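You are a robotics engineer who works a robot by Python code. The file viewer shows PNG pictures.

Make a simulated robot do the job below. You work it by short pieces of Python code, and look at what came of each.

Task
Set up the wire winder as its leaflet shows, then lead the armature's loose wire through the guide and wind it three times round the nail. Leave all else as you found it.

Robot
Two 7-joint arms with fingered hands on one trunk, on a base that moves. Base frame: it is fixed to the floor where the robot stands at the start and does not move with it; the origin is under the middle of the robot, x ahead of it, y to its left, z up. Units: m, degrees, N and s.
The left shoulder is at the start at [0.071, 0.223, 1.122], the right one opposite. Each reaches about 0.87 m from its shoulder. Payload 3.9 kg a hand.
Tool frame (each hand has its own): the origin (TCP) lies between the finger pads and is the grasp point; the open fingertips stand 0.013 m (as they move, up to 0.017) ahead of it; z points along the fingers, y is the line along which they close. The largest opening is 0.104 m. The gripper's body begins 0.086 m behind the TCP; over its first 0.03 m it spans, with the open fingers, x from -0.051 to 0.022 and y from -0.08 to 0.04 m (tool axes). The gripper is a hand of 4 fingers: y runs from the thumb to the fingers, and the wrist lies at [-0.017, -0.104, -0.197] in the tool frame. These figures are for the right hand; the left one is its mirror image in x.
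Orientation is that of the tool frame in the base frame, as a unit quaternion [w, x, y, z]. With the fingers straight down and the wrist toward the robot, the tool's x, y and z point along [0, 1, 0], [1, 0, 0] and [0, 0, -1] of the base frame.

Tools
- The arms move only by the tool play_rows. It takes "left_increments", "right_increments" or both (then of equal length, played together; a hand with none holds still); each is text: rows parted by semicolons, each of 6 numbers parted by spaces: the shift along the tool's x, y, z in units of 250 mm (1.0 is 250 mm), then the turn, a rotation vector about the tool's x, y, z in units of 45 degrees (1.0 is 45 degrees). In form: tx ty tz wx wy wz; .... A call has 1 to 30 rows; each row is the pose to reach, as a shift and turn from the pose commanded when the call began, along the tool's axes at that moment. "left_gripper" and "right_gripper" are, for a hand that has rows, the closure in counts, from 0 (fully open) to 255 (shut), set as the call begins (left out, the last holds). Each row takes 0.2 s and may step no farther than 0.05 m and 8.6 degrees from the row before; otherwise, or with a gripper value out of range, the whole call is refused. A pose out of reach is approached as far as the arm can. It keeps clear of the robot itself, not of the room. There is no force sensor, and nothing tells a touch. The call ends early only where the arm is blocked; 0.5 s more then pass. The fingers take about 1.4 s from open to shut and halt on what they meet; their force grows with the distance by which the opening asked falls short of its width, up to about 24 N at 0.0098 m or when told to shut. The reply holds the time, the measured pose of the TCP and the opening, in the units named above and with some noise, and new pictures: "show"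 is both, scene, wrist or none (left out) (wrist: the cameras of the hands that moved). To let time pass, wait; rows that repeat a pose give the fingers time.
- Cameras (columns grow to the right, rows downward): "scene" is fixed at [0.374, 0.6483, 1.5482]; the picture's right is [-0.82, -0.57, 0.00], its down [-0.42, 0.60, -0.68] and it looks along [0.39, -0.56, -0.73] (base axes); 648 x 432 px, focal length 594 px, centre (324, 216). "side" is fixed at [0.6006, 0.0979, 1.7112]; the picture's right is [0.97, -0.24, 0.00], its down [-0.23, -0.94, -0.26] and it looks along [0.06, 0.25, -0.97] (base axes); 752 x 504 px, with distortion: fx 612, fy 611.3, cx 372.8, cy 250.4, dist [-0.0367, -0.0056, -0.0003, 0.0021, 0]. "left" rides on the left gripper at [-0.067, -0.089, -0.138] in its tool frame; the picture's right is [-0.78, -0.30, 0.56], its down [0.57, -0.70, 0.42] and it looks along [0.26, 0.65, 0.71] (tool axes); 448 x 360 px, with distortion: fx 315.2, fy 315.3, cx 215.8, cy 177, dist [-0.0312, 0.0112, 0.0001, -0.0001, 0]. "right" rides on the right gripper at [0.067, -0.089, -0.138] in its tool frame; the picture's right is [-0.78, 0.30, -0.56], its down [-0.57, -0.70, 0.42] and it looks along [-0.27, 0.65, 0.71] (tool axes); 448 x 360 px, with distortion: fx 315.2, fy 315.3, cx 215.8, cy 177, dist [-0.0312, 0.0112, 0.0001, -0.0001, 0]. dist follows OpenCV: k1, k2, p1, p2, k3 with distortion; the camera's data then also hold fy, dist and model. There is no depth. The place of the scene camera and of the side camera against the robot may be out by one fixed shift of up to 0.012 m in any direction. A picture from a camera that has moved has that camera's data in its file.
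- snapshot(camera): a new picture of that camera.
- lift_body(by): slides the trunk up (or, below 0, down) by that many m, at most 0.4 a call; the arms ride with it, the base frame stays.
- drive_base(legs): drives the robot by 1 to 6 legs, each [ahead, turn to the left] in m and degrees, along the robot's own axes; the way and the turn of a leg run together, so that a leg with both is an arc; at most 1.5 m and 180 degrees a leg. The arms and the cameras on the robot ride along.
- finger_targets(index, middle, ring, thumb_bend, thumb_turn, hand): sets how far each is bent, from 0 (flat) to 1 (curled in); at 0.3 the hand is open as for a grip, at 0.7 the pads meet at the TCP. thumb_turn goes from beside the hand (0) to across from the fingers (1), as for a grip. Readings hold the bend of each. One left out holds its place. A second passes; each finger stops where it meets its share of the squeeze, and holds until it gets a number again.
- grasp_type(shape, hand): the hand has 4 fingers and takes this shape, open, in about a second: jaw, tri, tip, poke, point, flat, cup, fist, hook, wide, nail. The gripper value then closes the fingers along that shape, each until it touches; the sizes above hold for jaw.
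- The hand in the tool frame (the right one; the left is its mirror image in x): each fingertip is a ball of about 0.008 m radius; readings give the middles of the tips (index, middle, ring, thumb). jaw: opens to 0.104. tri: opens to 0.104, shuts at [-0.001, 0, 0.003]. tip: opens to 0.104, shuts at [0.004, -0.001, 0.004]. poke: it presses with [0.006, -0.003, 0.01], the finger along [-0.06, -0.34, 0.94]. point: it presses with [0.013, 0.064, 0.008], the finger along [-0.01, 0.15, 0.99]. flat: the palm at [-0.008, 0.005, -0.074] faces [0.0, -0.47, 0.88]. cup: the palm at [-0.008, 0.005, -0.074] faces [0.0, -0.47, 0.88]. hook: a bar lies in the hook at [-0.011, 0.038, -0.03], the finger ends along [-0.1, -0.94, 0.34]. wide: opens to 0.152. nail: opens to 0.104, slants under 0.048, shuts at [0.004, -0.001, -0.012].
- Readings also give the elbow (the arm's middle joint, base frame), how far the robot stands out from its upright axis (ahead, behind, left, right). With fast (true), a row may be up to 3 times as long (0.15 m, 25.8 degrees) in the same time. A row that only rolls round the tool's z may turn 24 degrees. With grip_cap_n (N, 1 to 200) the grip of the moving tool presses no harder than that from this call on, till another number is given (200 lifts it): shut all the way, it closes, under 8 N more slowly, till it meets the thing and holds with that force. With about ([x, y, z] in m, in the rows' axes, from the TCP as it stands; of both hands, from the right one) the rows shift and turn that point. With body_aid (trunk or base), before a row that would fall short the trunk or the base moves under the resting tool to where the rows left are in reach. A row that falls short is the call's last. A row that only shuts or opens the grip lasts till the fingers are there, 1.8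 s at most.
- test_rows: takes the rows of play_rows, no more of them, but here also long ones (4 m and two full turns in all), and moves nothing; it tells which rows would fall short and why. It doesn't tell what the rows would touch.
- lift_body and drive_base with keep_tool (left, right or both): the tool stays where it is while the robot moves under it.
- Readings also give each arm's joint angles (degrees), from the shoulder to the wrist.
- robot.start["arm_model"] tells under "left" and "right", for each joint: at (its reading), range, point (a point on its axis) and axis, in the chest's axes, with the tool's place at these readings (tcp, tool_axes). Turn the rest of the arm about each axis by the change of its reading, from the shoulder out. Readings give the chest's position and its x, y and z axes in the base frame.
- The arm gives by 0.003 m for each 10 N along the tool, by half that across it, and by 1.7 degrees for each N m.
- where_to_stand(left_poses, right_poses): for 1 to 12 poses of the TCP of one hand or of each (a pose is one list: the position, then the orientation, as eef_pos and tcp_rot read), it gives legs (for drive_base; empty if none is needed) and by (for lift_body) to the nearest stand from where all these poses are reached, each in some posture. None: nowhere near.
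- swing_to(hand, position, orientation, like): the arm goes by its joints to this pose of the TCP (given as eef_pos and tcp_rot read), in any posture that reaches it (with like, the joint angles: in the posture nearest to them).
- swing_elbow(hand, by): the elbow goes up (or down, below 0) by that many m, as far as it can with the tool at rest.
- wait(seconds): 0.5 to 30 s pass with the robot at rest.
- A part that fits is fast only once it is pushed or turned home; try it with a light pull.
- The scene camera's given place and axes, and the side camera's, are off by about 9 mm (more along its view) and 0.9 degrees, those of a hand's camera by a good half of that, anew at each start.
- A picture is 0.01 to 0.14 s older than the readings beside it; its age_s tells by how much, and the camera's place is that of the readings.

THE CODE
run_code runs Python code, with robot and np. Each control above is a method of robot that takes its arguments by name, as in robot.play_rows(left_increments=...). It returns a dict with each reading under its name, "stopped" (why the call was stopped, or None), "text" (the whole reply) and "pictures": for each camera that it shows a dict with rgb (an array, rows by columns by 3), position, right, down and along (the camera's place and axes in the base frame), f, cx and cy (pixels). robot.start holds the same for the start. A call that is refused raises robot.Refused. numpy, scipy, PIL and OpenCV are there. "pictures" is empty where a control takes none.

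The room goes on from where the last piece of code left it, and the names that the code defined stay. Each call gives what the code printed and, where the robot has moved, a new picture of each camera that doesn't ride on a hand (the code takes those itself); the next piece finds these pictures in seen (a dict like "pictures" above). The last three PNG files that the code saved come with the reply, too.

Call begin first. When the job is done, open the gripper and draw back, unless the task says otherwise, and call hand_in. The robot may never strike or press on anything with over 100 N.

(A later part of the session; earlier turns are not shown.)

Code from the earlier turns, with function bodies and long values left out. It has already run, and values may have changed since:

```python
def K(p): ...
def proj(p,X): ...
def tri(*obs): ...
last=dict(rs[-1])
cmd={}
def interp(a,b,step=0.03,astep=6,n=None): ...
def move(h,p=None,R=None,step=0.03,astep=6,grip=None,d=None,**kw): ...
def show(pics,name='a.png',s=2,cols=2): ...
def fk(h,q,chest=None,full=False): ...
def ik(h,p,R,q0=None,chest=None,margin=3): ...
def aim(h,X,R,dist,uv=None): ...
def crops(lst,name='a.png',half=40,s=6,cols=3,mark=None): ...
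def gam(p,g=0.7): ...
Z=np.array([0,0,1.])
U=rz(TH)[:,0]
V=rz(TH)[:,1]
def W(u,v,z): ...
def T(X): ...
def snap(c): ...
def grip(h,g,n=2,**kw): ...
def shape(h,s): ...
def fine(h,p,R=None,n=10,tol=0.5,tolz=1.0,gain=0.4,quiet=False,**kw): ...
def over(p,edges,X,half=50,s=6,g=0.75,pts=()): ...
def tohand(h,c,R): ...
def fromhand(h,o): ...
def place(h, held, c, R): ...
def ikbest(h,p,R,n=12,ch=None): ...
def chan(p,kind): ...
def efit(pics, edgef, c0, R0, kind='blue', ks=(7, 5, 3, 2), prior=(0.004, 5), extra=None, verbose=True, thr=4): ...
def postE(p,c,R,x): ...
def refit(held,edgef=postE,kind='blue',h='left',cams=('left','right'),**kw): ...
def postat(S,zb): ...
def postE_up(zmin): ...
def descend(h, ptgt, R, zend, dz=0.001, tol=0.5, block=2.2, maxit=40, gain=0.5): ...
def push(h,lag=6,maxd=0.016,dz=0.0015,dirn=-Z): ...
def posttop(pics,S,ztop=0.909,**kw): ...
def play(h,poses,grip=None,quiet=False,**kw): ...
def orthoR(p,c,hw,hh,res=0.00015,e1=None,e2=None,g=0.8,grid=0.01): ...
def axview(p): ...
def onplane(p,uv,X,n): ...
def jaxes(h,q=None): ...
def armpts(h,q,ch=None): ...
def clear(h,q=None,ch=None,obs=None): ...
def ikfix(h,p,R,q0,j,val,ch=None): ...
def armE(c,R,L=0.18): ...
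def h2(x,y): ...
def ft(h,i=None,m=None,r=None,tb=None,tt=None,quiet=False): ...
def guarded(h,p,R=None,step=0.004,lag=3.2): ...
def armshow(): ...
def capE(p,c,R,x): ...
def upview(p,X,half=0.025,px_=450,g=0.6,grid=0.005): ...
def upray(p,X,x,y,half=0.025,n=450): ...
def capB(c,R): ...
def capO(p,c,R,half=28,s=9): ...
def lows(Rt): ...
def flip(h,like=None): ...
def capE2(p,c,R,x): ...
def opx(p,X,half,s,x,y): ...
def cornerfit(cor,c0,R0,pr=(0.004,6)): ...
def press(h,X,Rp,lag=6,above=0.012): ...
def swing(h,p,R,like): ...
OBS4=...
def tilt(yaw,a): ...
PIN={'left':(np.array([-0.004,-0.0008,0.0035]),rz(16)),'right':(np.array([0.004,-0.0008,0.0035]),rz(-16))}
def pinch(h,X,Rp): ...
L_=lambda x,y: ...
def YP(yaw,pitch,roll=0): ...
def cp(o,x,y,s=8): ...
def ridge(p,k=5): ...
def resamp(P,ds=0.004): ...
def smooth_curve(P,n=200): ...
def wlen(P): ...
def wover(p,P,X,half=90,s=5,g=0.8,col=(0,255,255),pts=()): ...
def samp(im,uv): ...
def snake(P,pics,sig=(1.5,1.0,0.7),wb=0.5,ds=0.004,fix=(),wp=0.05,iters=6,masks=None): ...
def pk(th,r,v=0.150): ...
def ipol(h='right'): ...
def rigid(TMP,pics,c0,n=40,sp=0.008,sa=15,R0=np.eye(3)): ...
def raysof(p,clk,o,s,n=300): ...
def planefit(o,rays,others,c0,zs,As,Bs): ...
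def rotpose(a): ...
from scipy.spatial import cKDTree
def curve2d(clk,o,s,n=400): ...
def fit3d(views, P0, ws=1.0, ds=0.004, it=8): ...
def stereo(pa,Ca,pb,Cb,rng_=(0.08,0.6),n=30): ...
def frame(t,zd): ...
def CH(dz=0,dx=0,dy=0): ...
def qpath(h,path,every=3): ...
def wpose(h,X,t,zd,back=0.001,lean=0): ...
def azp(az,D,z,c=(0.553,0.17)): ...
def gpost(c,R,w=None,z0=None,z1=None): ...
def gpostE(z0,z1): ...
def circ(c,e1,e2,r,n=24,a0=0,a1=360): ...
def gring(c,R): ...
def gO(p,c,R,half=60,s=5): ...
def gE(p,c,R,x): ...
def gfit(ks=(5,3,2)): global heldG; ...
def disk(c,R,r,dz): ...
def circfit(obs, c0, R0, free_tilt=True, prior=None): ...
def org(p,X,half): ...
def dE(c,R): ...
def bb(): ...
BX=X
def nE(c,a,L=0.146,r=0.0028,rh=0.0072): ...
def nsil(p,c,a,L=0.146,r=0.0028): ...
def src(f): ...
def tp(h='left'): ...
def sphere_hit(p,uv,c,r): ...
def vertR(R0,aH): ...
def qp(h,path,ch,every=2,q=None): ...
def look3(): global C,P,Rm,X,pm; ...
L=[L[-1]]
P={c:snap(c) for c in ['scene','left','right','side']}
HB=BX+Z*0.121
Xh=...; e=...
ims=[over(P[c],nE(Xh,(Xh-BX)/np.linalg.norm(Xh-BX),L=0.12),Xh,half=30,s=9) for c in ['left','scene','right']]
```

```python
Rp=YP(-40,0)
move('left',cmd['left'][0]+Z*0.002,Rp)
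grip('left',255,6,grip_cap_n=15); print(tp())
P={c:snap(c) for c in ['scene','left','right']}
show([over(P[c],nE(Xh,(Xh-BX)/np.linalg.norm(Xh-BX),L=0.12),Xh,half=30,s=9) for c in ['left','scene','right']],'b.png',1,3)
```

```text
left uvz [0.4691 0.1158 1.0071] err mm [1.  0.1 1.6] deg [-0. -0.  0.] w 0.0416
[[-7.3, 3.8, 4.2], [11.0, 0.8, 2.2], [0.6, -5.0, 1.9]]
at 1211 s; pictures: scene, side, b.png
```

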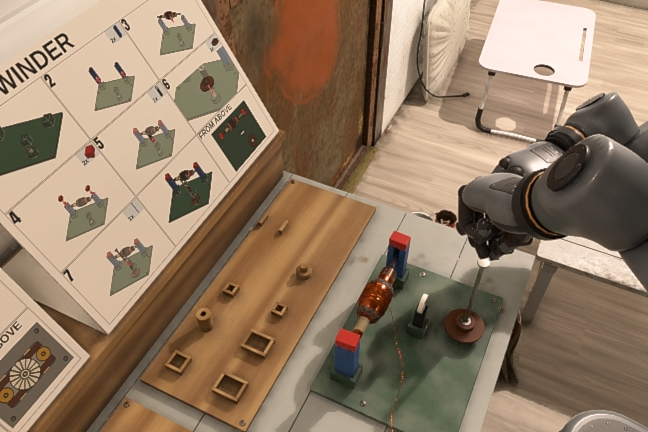

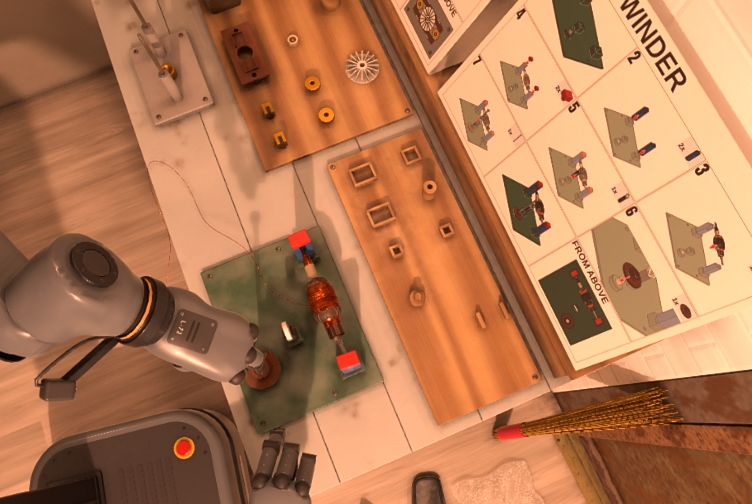

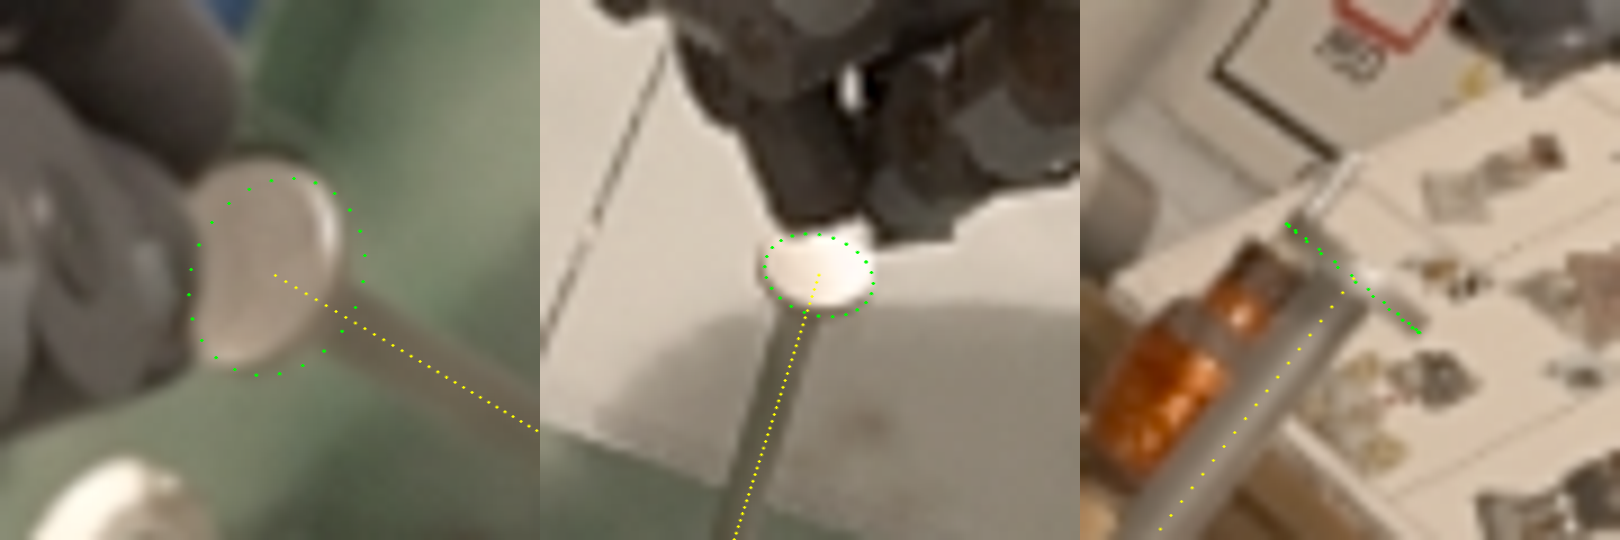

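```python
ph=W(0.4740,0.1122,0.992)-Rp@np.array([-0.001,0.002,0])
fine('left',ph,Rp,n=3,step=0.008)
push('left',lag=5.0,maxd=0.018,dz=0.0015)
Pp=snap('right'); print(tp())
move('left',d=Z*0.035,step=0.01)
P2={c:snap(c) for c in ['scene','left','right']}
ah=(Xh-BX)/np.linalg.norm(Xh-BX)
show([over(p,nE(Xh,ah,L=0.12),Xh,half=30,s=7) for p in [P['right'],Pp,P2['right'],P2['scene']]],'b.png',1,4)
```

```text
left uvz [0.4742 0.1143 0.9932] off [1.1 0.1 1.2] [-0.09 -0.4   0.11] w 0.0 it 2
moved|lag 1.6|2.0 4.0|1.1 5.5|1.1 6.0|2.1 5.7|3.9 5.9|5.2
[[-7.1, 2.1, 4.4], [11.0, 0.8, 2.2], [0.6, -5.0, 1.9]]
left uvz [0.4726 0.1134 1.0185] err mm [ 0.8 -0.9  1.4] deg [-0.1 -0.3  0.1] w 0.0
at 1218 s; pictures: scene, side, b.png
```

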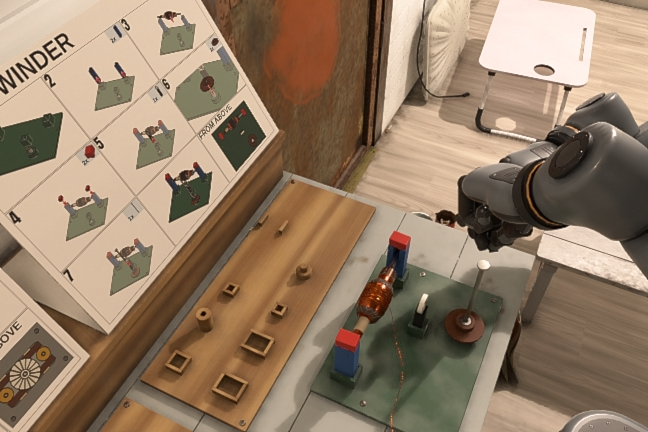

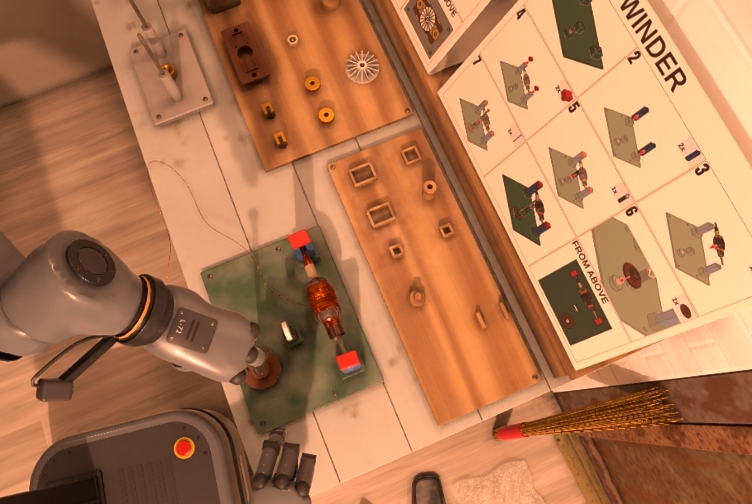

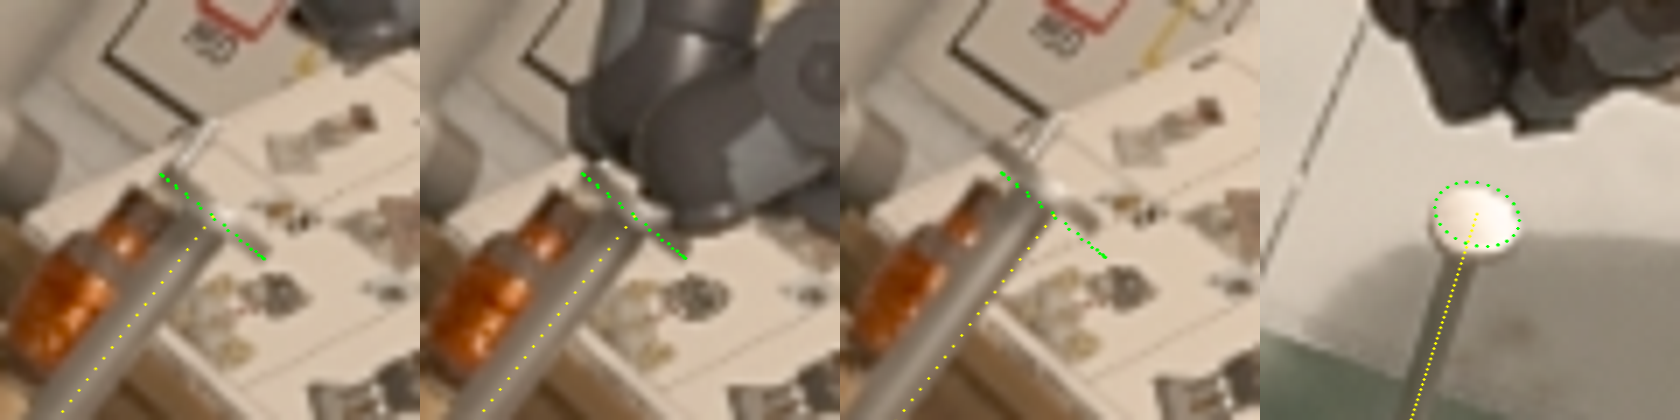

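```python
OBS5=[o for o in OBS4 if o[0]!=(0.78,0.25,0.82)]+[((0.461,0.104,0.85),(0.485,0.127,0.976))]
OBS4=OBS5
print(last['stands out'],last['chest position'],last['robot x, y, heading'])
WE=W(0.33,0.19,0.67)
for yaw,pit in [(-90,10),(-75,10),(-60,5)]:
    R1=YP(yaw,pit); p1=aim('left',WE,R1,0.42); print(yaw,pit,T(p1))
    path=interp(cmd['left'],(cmd['left'][0]+Z*0.02,cmd['left'][1])); path+=interp(path[-1],(np.array([p1[0],p1[1],1.02]),R1)); path+=interp(path[-1],(p1,R1))
    qpath('left',path,4)
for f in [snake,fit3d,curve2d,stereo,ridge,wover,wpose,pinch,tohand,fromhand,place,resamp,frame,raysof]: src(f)
```

```text
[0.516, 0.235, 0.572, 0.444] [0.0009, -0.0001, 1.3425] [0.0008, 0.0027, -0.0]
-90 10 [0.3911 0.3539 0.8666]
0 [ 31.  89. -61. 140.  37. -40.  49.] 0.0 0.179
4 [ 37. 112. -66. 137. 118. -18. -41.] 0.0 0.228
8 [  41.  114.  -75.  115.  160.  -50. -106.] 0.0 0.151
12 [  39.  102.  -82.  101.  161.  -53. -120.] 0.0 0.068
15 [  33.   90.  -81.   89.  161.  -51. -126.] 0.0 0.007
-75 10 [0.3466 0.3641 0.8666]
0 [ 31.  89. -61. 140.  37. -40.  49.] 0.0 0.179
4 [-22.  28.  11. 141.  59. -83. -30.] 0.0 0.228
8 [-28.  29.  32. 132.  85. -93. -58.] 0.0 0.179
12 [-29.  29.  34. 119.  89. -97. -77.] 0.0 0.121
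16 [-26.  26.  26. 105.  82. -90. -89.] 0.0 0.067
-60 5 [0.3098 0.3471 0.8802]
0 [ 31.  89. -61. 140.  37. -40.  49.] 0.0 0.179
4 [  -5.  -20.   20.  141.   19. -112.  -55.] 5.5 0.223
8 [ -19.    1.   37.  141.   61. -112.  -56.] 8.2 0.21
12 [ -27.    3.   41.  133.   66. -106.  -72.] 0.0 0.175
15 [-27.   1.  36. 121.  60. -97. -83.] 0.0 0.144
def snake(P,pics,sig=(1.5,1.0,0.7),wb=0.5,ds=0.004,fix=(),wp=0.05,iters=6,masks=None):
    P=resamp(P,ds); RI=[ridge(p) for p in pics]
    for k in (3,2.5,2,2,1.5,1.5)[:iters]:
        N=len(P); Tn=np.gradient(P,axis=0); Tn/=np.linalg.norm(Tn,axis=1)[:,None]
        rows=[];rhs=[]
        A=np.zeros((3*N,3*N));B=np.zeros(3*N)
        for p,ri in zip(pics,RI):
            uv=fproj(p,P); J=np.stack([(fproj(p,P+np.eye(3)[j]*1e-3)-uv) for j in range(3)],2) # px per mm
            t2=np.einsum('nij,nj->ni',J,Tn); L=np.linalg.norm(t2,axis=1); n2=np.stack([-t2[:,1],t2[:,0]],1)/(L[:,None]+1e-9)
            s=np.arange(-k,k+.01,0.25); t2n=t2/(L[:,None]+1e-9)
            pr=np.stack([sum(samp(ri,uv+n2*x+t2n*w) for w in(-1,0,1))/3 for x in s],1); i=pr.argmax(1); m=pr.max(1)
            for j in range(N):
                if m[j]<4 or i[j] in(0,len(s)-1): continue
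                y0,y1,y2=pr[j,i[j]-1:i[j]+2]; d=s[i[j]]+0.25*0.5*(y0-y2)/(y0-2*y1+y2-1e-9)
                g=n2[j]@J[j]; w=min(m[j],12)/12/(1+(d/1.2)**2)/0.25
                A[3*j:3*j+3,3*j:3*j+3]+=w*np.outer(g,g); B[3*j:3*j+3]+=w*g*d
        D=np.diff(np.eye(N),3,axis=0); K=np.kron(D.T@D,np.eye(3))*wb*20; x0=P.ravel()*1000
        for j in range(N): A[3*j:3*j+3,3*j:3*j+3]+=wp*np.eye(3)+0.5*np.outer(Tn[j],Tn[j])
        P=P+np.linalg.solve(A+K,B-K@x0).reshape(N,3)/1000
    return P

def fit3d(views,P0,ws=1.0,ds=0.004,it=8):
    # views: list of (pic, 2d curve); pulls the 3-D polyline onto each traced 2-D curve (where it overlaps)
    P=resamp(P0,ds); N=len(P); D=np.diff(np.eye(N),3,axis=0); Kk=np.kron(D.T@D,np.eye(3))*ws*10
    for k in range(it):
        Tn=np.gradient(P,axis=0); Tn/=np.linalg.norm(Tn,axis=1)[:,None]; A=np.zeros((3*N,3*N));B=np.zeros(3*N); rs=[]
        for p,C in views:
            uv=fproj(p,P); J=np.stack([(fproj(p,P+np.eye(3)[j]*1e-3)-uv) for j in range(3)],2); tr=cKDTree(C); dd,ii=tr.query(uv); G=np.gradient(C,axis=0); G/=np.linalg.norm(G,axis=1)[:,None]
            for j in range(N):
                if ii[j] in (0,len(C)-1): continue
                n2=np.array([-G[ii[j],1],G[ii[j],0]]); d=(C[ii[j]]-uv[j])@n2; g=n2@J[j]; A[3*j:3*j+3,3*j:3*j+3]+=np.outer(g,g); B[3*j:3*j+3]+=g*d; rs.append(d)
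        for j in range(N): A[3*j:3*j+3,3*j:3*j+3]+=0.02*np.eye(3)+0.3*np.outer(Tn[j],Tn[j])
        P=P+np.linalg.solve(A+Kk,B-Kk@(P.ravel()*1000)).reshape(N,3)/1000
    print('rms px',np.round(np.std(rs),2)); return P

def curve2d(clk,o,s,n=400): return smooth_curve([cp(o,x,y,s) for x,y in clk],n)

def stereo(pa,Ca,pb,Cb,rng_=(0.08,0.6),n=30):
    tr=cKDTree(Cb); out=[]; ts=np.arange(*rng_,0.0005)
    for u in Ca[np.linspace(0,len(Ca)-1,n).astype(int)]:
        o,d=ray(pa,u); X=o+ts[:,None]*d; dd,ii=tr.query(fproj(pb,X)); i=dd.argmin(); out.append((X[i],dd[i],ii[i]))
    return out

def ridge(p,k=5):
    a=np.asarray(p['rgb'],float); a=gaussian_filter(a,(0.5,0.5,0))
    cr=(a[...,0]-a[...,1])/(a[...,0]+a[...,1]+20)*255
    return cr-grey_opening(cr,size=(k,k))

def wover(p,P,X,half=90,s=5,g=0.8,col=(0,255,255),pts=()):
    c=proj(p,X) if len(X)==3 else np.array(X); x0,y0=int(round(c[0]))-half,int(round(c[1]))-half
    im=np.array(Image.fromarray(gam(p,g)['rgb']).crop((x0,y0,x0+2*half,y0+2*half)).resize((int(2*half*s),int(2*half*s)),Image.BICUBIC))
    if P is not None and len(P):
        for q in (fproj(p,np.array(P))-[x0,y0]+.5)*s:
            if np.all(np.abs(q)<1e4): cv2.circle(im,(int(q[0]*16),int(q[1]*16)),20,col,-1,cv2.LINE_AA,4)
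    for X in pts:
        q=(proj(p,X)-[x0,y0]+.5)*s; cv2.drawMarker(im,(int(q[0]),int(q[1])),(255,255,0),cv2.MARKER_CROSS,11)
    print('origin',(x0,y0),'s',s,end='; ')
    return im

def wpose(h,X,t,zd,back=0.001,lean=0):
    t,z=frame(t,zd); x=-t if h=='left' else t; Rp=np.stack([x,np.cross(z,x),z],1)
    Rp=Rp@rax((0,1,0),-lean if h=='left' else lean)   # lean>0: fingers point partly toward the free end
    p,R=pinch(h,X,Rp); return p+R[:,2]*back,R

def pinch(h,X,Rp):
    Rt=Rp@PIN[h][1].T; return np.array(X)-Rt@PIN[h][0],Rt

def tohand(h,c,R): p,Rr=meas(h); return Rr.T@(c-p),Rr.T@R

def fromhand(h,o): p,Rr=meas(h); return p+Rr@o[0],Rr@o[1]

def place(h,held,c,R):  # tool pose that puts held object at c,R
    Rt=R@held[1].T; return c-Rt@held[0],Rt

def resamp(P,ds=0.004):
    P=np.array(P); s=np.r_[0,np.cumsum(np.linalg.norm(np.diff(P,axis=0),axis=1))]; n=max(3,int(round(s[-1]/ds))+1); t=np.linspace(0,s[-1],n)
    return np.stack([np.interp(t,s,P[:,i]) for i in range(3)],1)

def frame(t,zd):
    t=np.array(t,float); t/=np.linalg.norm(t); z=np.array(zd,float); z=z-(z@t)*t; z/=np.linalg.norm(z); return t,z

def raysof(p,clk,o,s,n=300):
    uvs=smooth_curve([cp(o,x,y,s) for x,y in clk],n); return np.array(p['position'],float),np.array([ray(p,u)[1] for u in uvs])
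at 1218 s; pictures: none, as the robot has not moved
```

```python
R1=YP(-65,5); p1=W(0.34,0.37,0.89)
pl=interp(cmd['left'],(W(0.47,0.22,1.0),YP(-45,0))); pl+=interp(pl[-1],(W(0.42,0.32,0.94),YP(-55,5))); pl+=interp(pl[-1],(p1,R1))
qpath('left',pl,2)
R2=YP(75,20); p2=aim('right',WE,R2,0.40); print(T(p2))
pr=interp(cmd['right'],(W(0.38,-0.03,0.90),YP(70,30))); pr+=interp(pr[-1],(p2,R2))
qpath('right',pr,2)
```

```text
0 [ 28.  92. -63. 137.  35. -33.  47.] 0.0 0.164
2 [ 27. 101. -65. 135.  41. -21.  39.] 0.0 0.182
4 [ 25. 106. -69. 133.  49. -10.  26.] 0.0 0.202
6 [ 28. 109. -72. 131.  99.  -6. -27.] 0.0 0.16
8 [ 22. 108. -65. 118. 160. -17. -92.] 0.0 0.118
10 [ -29.  103.  -17.  112.  161.  -24. -101.] 0.0 0.106
12 [ -37.   99.  -14.  108.  161.  -30. -111.] 0.0 0.105
[0.3437 0.0018 0.8224]
0 [ 23.  42. -71.  95.  -5.  13.  40.] 0.0 0.144
2 [ 25.  49. -77. 101.  -8.  12.  43.] 0.0 0.159
4 [ 28.  51. -84. 102. -10.   9.  44.] 0.0 0.154
6 [ 31.  46. -90.  98. -11.   6.  44.] 0.0 0.127
7 [ 32.  43. -93.  95. -11.   4.  45.] 0.0 0.115
at 1218 s; pictures: none, as the robot has not moved
```

```python
print(last['left_joint angles'],last['left_elbow'])
for yaw,pit,p in [(-65,5,W(0.34,0.37,0.89)),(-75,20,W(0.34,0.36,0.86)),(-45,0,W(0.47,0.22,1.0))]:
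    print(yaw,pit); 
    for m,q in ikbest('left',p,YP(yaw,pit),n=14)[:4]: print('  ',round(m),q)
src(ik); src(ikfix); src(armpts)
```

```text
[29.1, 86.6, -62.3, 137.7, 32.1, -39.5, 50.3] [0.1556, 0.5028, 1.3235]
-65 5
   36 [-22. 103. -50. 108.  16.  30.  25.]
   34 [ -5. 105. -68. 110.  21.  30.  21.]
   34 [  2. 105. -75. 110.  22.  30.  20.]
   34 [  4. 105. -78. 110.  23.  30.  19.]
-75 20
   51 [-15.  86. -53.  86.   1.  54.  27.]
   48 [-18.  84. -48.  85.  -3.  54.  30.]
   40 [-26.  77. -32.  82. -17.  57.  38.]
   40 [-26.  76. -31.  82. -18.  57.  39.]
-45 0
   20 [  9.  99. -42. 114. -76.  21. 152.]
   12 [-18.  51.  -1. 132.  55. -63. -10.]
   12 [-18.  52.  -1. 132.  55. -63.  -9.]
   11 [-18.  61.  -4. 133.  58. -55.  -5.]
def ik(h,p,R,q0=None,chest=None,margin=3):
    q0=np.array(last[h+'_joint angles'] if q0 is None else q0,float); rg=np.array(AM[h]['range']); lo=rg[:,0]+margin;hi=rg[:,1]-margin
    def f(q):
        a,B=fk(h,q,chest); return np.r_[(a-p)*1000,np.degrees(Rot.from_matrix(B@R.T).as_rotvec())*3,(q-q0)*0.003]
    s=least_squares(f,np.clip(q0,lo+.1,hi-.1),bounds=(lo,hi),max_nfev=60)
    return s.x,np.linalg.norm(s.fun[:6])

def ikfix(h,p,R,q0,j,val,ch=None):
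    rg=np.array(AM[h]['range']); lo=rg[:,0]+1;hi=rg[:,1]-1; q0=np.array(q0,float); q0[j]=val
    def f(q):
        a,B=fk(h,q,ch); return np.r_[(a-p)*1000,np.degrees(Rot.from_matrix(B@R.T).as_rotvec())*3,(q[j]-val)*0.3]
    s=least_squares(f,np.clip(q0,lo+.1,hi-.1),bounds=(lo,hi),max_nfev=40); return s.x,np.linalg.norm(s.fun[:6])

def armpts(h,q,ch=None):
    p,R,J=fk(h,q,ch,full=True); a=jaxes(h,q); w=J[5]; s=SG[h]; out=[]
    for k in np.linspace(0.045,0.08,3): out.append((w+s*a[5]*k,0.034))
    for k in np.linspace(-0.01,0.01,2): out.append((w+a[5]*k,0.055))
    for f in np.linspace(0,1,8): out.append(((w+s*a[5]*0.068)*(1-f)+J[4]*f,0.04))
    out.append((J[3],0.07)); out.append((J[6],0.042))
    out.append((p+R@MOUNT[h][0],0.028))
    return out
at 1218 s; pictures: none, as the robot has not moved
```

```python
play('right',pr)
pl=interp(cmd['left'],(W(0.47,0.22,1.02),YP(-45,0))); pl+=interp(pl[-1],(W(0.43,0.33,1.0),YP(-55,10)))
play('left',pl); print(last['left_joint angles'])
shape('left','tip'); grip('left',150,2,grip_cap_n=6)
swing('left',W(0.34,0.37,0.89),YP(-75,15),np.array([-15,86,-53,86,1,54,27.]))
P={c:snap(c) for c in ['side','left','right']}
show([gam(P['left'],0.8),gam(P['right'],0.8)],'a.png',2,2)
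```

```text
right uvz [0.3421 0.0031 0.8229] err mm [-1.5  1.3  0.5] deg [-0.1 -0.1  0. ] w 0.0287
left uvz [0.4314 0.3298 1.0008] err mm [ 1.4 -0.2  0.8] deg [-0.1 -0.2  0.2] w 0.0
[70.8, 116.7, -109.4, 118.7, 165.3, -26.0, -95.9]
swing None [-16.  96. -53.  95.   4.  49.  28.] 0.0 [-15.6, 96.4, -54.2, 95.5, 5.5, 48.4, 26.6]
at 1229 s; pictures: scene, side, a.png
```

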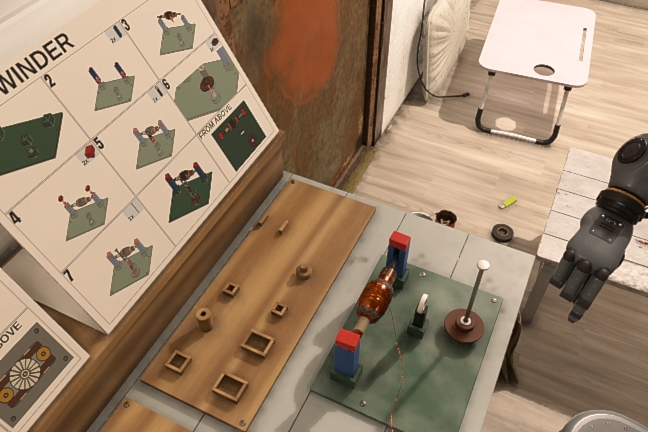

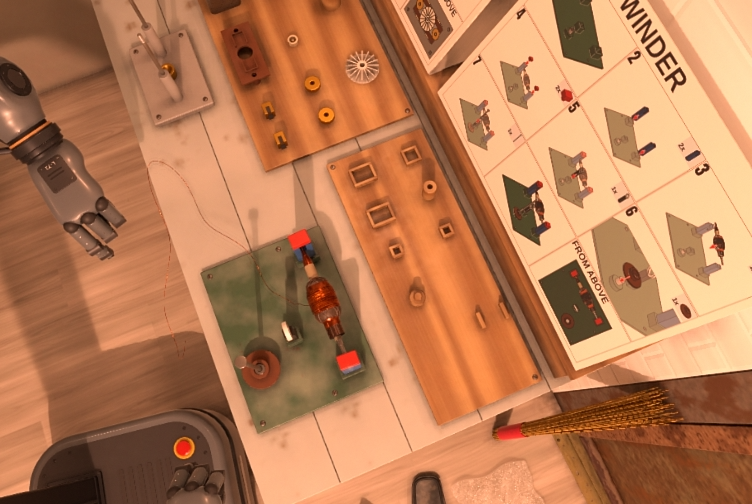

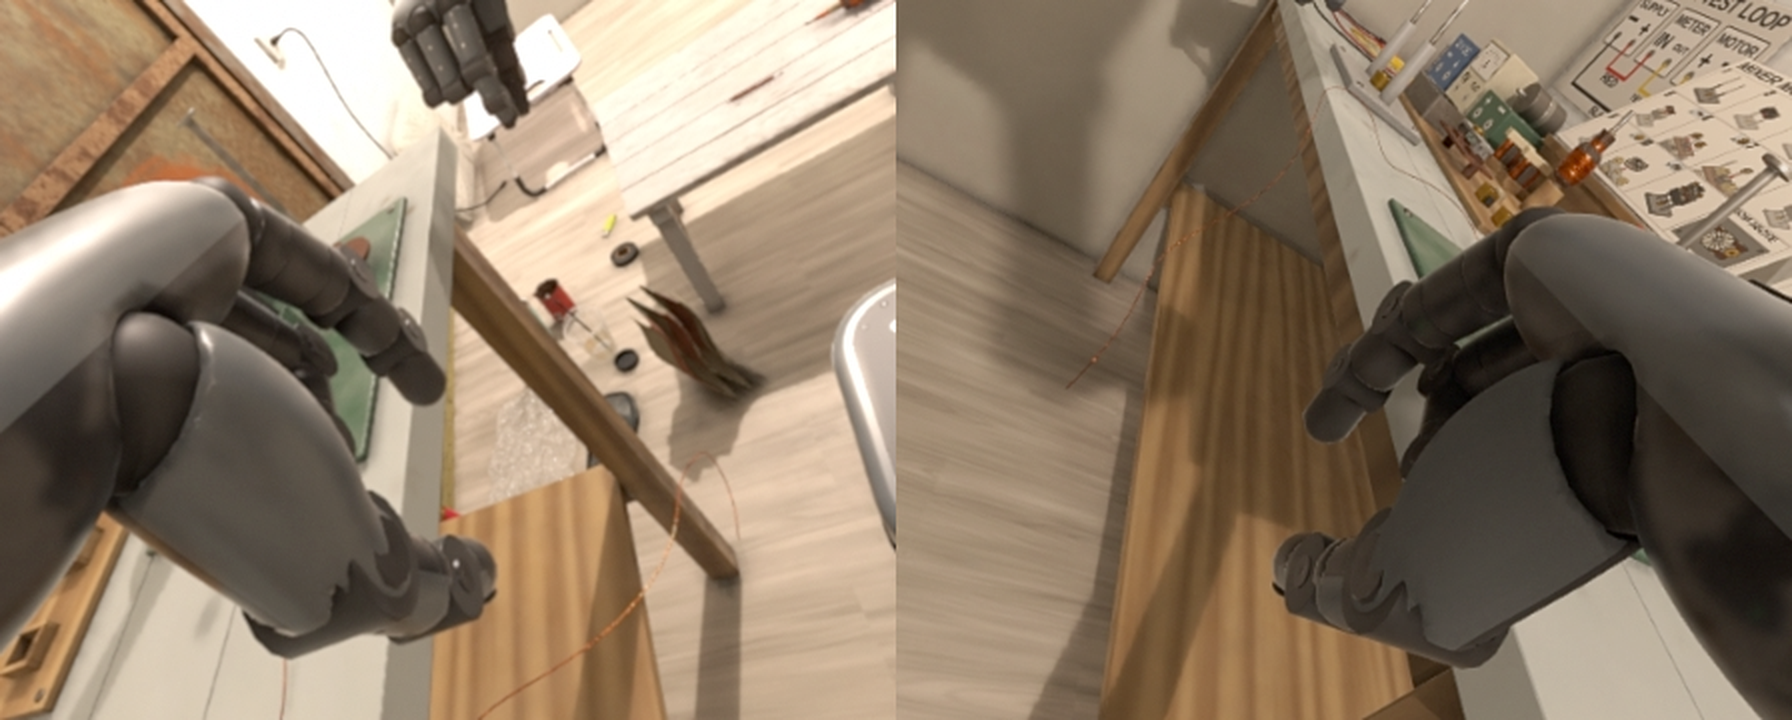

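```python
ims=[wover(P['left'],None,(310,290),half=75,s=5),wover(P['right'],None,(150,120),half=90,s=4.1667)]
show(ims,'a.png',1,2)
show([wover(P['side'],None,(175,265),half=110,s=4)],'b.png',1,1)
```

```text
origin (235, 215) s 5; origin (60, 30) s 4.1667; origin (65, 155) s 4;
at 1229 s; pictures: a.png, b.png
```

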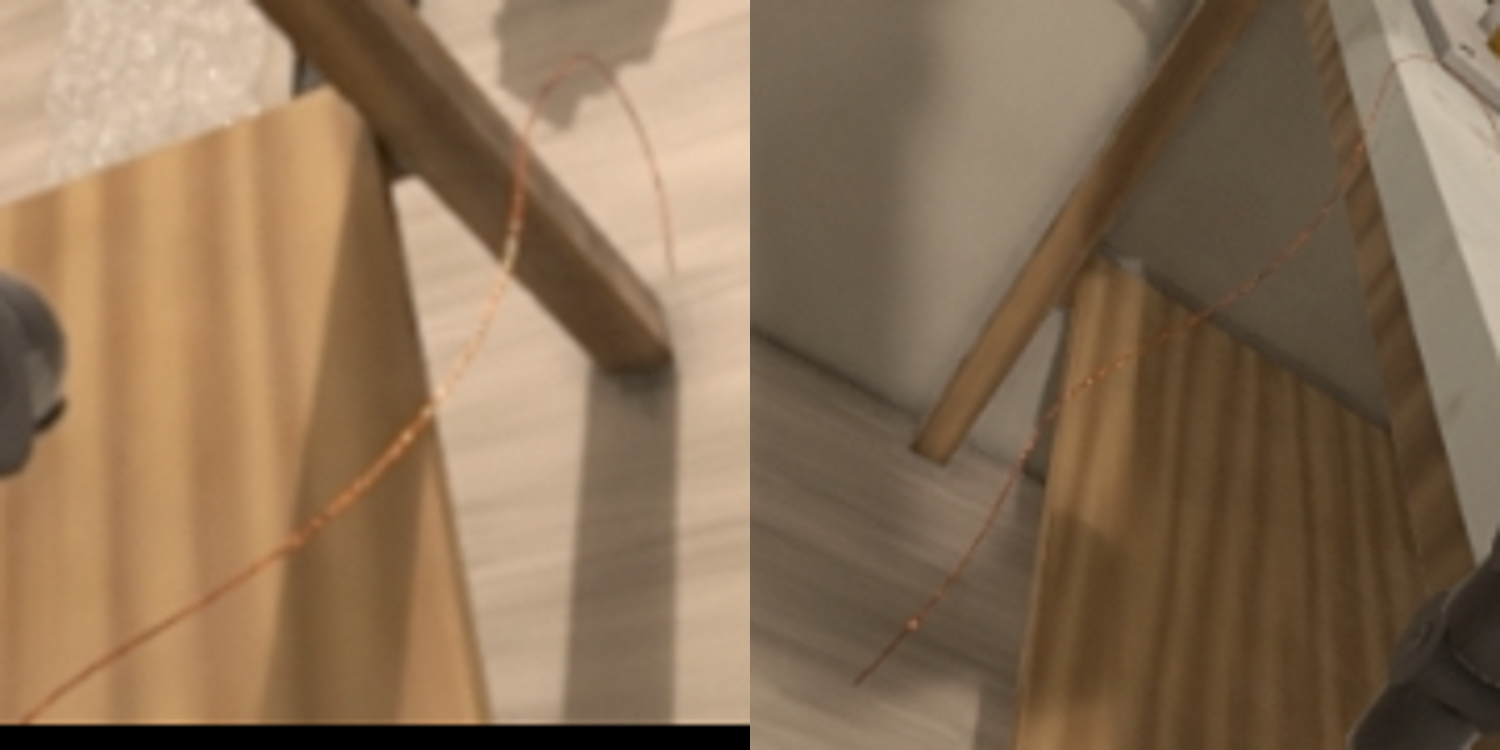

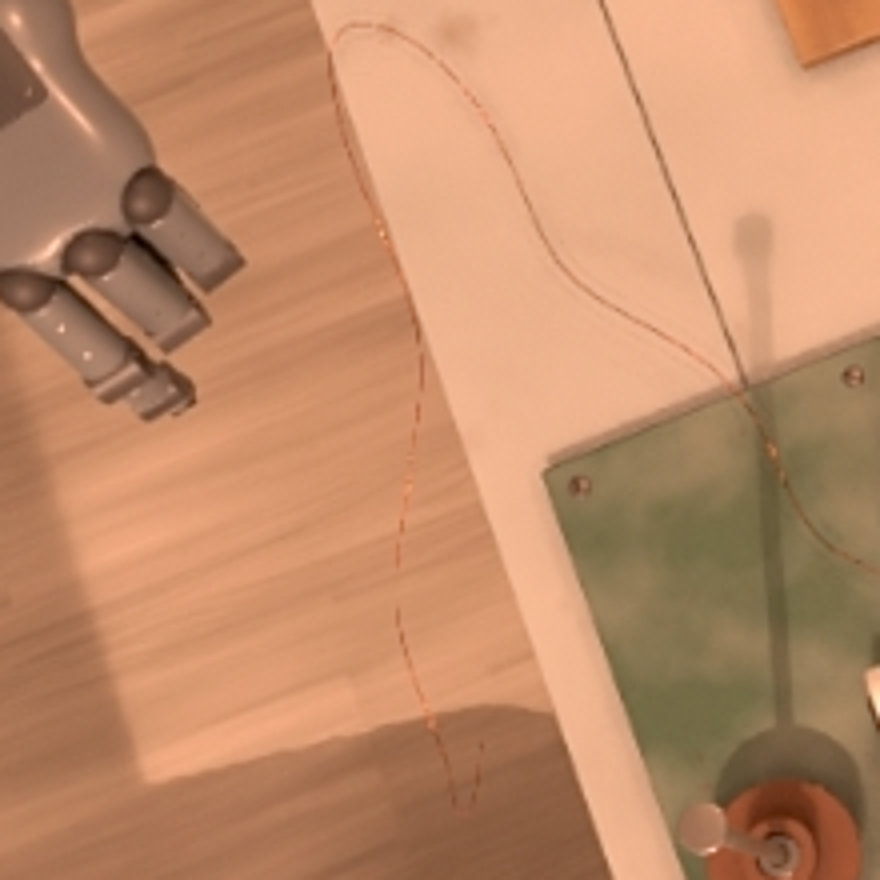

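```python
cl=curve2d([(674,272),(668,225),(655,170),(637,120),(612,78),(587,58),(556,75),(532,118),(521,180),(511,250),(490,315),(455,372),(406,438),(350,497),(295,541),(200,603),(110,655),(25,718)],(235,215),5)
cr=curve2d([(x-750,y) for x,y in [(855,685),(885,652),(913,624),(955,572),(990,520),(1025,458),(1055,410),(1088,382),(1140,352),(1195,321),(1250,285),(1295,245),(1335,198),(1360,148),(1378,100),(1397,65),(1420,58)]],(60,30),4.1667)
cs=curve2d([(482,745),(479,775),(472,803),(464,814),(455,797),(445,760),(431,720),(412,670),(399,620),(398,560),(408,490),(418,420),(422,360),(408,300),(383,232),(355,170),(335,100),(332,50),(355,24)],(65,155),4)
out=stereo(P['right'],cr,P['left'],cl,rng_=(0.2,0.8),n=24)
for X,d,i in out: print(T(X),round(d,1),i,np.round(cKDTree(cs).query(proj(P['side'],X)),1))
print(tri((P['left'],cl[0]),(P['right'],cr[0]),(P['side'],cs[0])), T(tri((P['left'],cl[0]),(P['right'],cr[0]),(P['side'],cs[0]))[0]))
```

```text
[0.3167 0.2302 0.597 ] 1.0 34 [ 0.3 21. ]
[0.3153 0.2182 0.6238] 0.1 68 [ 0.3 34. ]
[0.3171 0.2176 0.6387] 0.1 82 [ 0.7 37. ]
[0.32   0.2239 0.6485] 0.2 89 [ 0.7 43. ]
[0.3223 0.2319 0.6565] 0.2 95 [ 0.9 53. ]
[0.3243 0.2406 0.6643] 0.1 102 [ 1.1 65. ]
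[0.3261 0.2509 0.6722] 0.1 111 [ 1. 77.]
[0.3275 0.2621 0.679 ] 0.1 121 [ 0.9 90. ]
[0.3291 0.2753 0.6851] 0.1 135 [  0.7 105. ]
[0.3324 0.2916 0.6906] 0.0 156 [  0.5 123. ]
[0.3389 0.308  0.6952] 0.3 182 [  0.3 142. ]
[0.3472 0.3218 0.701 ] 0.2 207 [  0.1 160. ]
[0.3568 0.3355 0.7078] 0.2 236 [  0.2 179. ]
[0.3657 0.347  0.7156] 0.1 262 [  0.2 195. ]
[0.3739 0.3567 0.7248] 0.1 287 [  0.2 210. ]
[0.3817 0.3661 0.7357] 0.2 314 [  0.6 225. ]
[0.3878 0.3747 0.7468] 0.3 338 [  1. 239.]
[0.3925 0.3825 0.7589] 0.2 362 [  0.9 253. ]
[0.3968 0.3923 0.7715] 0.3 389 [  0.4 268. ]
[0.3972 0.3977 0.7848] 6.1 399 [  1.9 280. ]
[0.3949 0.4008 0.7983] 14.4 399 [  5.2 289. ]
[0.3914 0.404  0.8119] 22.6 399 [  9.1 300. ]
[0.3882 0.4066 0.8253] 31.6 399 [ 12.7 310. ]
[0.3937 0.4062 0.8381] 51.3 399 [ 10.8 315. ]
(array([0.2829, 0.2941, 0.5801]), [1.9, 1.7, 1.3]) [0.3224 0.2502 0.5801]
at 1229 s; pictures: none, as the robot has not moved
```

```python
tip0=tri((P['left'],cl[0]),(P['right'],cr[0]),(P['side'],cs[0]))[0]
P0=np.array([tip0]+[o[0] for o in out[:19]])
WF=fit3d([(P['left'],cl),(P['right'],cr),(P['side'],cs)],P0)
def at_s(Wp,s):
    d=np.r_[0,np.cumsum(np.linalg.norm(np.diff(Wp,axis=0),axis=1))]
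    f=lambda s_:np.array([np.interp(s_,d,Wp[:,i]) for i in range(3)])
    t=f(max(s-0.005,0))-f(s+0.005); return f(s),t/np.linalg.norm(t)
for s in (0,0.02,0.04,0.06,0.08,0.09,0.1,0.12,0.15): 
    X,t=at_s(WF,s); print(s,T(X),T(t).round(2))
print(PIN['left'],PIN['right'])
X,t=at_s(WF,0.09)
for lean in (25,35):
    pw,Rw=wpose('left',X,t,-Z,0.001,lean); print(lean,T(pw),np.round(np.array([T(Rw[:,i]) for i in range(3)]),2))
    for dz in (0,-0.08):
        print([ (round(m),q) for m,q in ikbest('left',pw,Rw,n=10,ch=CH(dz))[:2]])
```

```text
rms px 0.25
0 [0.3233 0.2539 0.5866] [ 0.25  0.94 -0.22]
0.02 [0.3187 0.2361 0.5938] [ 0.2   0.8  -0.56]
0.04 [0.3157 0.223  0.6084] [ 0.09  0.49 -0.87]
0.06 [0.3155 0.2169 0.6273] [-0.1   0.08 -0.99]
0.08 [0.3195 0.2219 0.6457] [-0.24 -0.57 -0.79]
0.09 [0.3218 0.2284 0.6529] [-0.22 -0.7  -0.68]
0.1 [0.3239 0.2358 0.6594] [-0.19 -0.76 -0.62]
0.12 [0.3269 0.2517 0.6711] [-0.12 -0.83 -0.54]
0.15 [0.33   0.278  0.6851] [-0.13 -0.92 -0.37]
(array([-0.004 , -0.0008,  0.0035]), array([[ 0.9613, -0.2756,  0.    ],
       [ 0.2756,  0.9613,  0.    ],
       [ 0.    ,  0.    ,  1.    ]])) (array([ 0.004 , -0.0008,  0.0035]), array([[ 0.9613,  0.2756,  0.    ],
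       [-0.2756,  0.9613, -0.    ],
       [-0.    ,  0.    ,  1.    ]]))
25 [0.3225 0.2315 0.6565] [[ 0.01  0.96  0.29]
 [ 1.   -0.04  0.08]
 [ 0.09  0.29 -0.95]]
[(53, array([  4.,  45., -87.,  77., -41., -59., 119.])), (48, array([-18.,  34., -51.,  73., -60., -44., 103.]))]
[(46, array([-10.,  53., -69.,  98., -43., -61., 102.])), (46, array([ -1.,  57., -81.,  98., -39., -65., 109.]))]
35 [0.3226 0.2321 0.6559] [[ 0.02  0.99  0.13]
 [ 1.   -0.03  0.04]
 [ 0.04  0.12 -0.99]]
[(55, array([-11.,  44., -63.,  77., -53., -40., 116.])), (54, array([ -8.,  46., -67.,  77., -51., -42., 118.]))]
[(24, array([-42.,  12., -18.,  98., -41., -24.,  48.])), (23, array([-43.,   1., -13.,  99., -33., -22.,  30.]))]
at 1229 s; pictures: none, as the robot has not moved
```

```python
pw,Rw=wpose('left',X,t,-Z,0.001,32); XW,tW=X,t
pa=pw+Z*0.13-U*0.02
def jpath(h,q1,n=8,ch=None):
    q0=np.array(last[h+'_joint angles'])
    for f in np.linspace(0,1,n):
        q=q0*(1-f)+f*np.array(q1); p,R=fk(h,q,ch); print(T(p).round(3),round(clear(h,q,ch,obs=OBS4),3),end=' | ')
    print()
c=ikbest('left',pa,Rw,n=16)
for m,q in c[:6]: print(round(m),q)
q1,e=ik('left',pa,Rw,np.array([-15,55,-63,100,-50,-50,110.])); print(q1.round(0),e); jpath('left',q1)
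path=interp(cmd['left'],(W(0.30,0.30,0.85),YP(-40,-5))); path+=interp(path[-1],(pa,Rw)); qpath('left',path,2)
```

```text
33 [-19.  62. -62. 111. -42. -56. 102.]
32 [-14.  65. -68. 112. -41. -58. 106.]
31 [ -3.  68. -81. 113. -38. -62. 113.]
29 [-37.  46. -40. 110. -46. -45.  84.]
21 [-45.  28. -28. 109. -47. -35.  65.]
15 [-51.   6. -18. 110. -40. -26.  37.]
[-18.  62. -63. 111. -42. -56. 102.] 0.00011027767065609369
[0.339 0.371 0.891] 0.074 | [0.311 0.356 0.84 ] 0.091 | [0.29  0.34  0.801] 0.124 | [0.277 0.321 0.773] 0.146 | [0.274 0.3   0.757] 0.152 | [0.278 0.277 0.753] 0.161 | [0.289 0.254 0.763] 0.173 | [0.303 0.232 0.786] 0.187 | 
0 [-19.  98. -53. 101.  11.  40.  25.] 0.0 0.089
2 [-28.  99. -45. 113.  25.  24.  18.] 0.0 0.122
4 [-44.  90. -25. 121.  30.   4.  15.] 0.0 0.158
6 [-48.  75. -20. 125.  22. -15.  19.] 0.0 0.195
8 [-49.  54. -19. 124.   7. -25.  21.] 0.0 0.197
10 [-50.  34. -19. 120. -10. -29.  24.] 0.0 0.194
12 [-51.  13. -18. 114. -28. -28.  28.] 0.0 0.19
13 [-52.   2. -16. 110. -38. -25.  31.] 0.0 0.187
at 1229 s; pictures: none, as the robot has not moved
```

```python
swing('left',pa,Rw,q1)
grip('left',175,1,grip_cap_n=6)
move('left',pw-Rw[:,2]*0.035,Rw,step=0.025); print(last['left_joint angles'],tp())
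P={c:snap(c) for c in ['side','left','right']}
show([wover(P['left'],WF,XW,half=90,s=4.5,pts=[XW]),wover(P['right'],WF,XW,half=60,s=6.75,pts=[XW])],'a.png',1,2)
```

```text
swing None [-18.  62. -63. 111. -42. -56. 102.] 0.0 [-19.0, 61.7, -61.9, 111.2, -42.1, -56.3, 102.2]
left uvz [0.3206 0.2246 0.6908] err mm [-0.1 -1.2  0.2] deg [-0.  0.  0.] w 0.0326
[-11.9, 47.7, -64.3, 86.5, -47.3, -47.9, 108.8] [[-9.3, 23.5, 4.1], [10.9, -4.0, -45.8], [-0.2, -25.1, 2.9]]
origin (160, 162) s 4.5; origin (47, 110) s 6.75;
at 1235 s; pictures: scene, side, a.png
```

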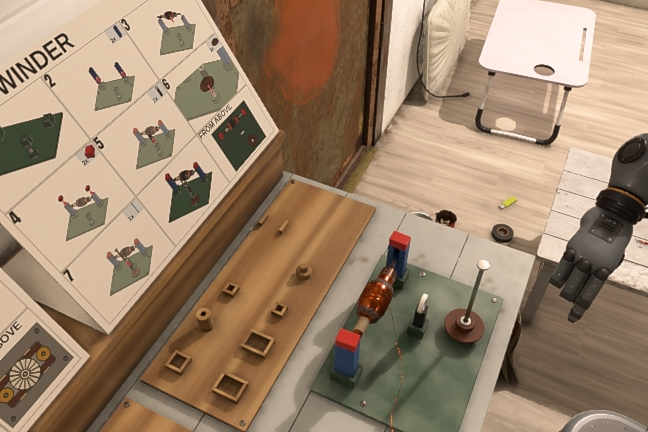

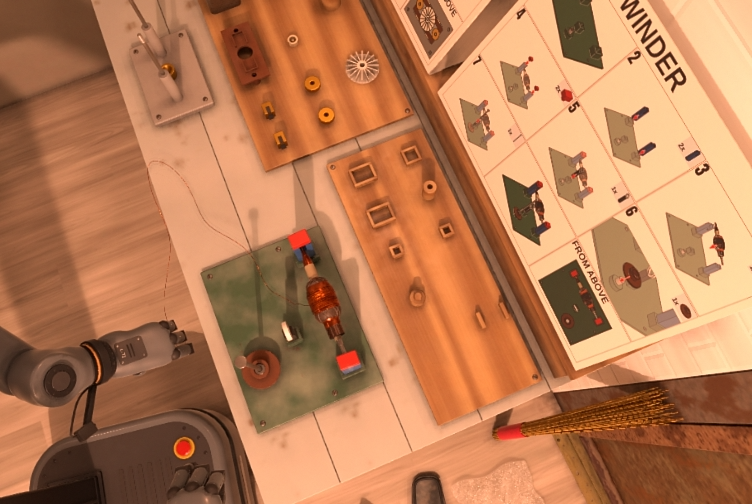

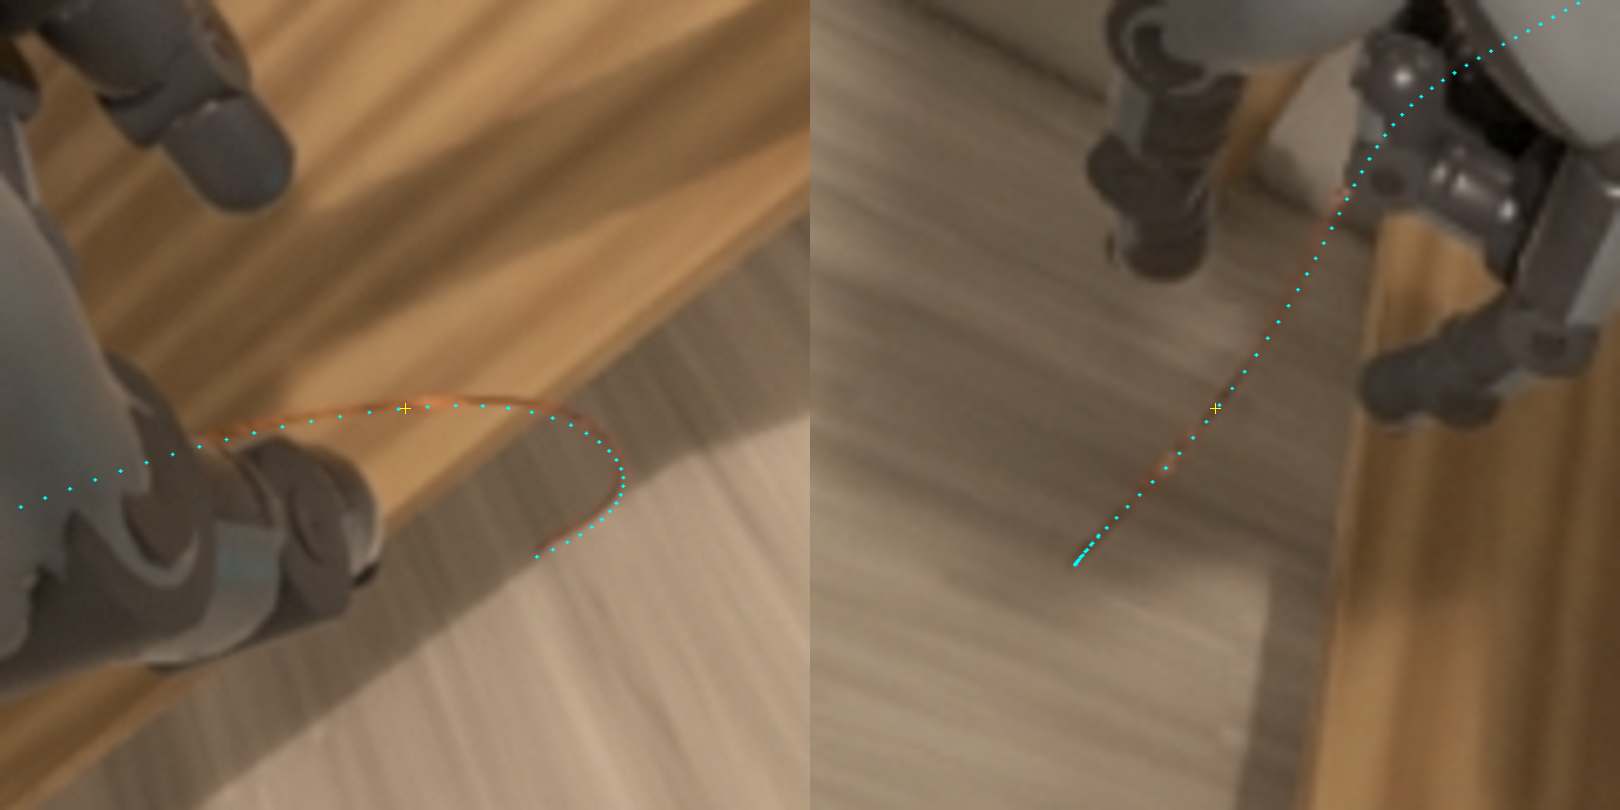

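```python
fine('left',pw+Z*0.0006,Rw,n=4,step=0.012)
grip('left',222,3,grip_cap_n=6); print(tp())
Pa={c:snap(c) for c in ['left','right']}
grip('left',255,6,grip_cap_n=6); print(tp())
P={c:snap(c) for c in ['left','right']}
show([wover(p[c],WF,XW,half=h_,s=270/h_,pts=[XW]) for p in (Pa,P) for c,h_ in (('left',80),('right',45))],'a.png',1,2)
```

```text
left uvz [0.3225 0.2335 0.6571] off [-0.1  1.6  0.4] [0.05 0.07 0.2 ] w 0.0326 it 3
[[-7.1, 13.6, 4.4], [10.4, -3.3, -46.0], [-0.3, -15.0, 3.1]]
[[-7.6, 3.3, 3.2], [11.0, -3.1, -57.2], [1.1, -3.7, 1.6]]
origin (141, 152) s 3.375; origin (62, 125) s 6.0; origin (141, 152) s 3.375; origin (62, 125) s 6.0;
at 1241 s; pictures: scene, side, a.png
```

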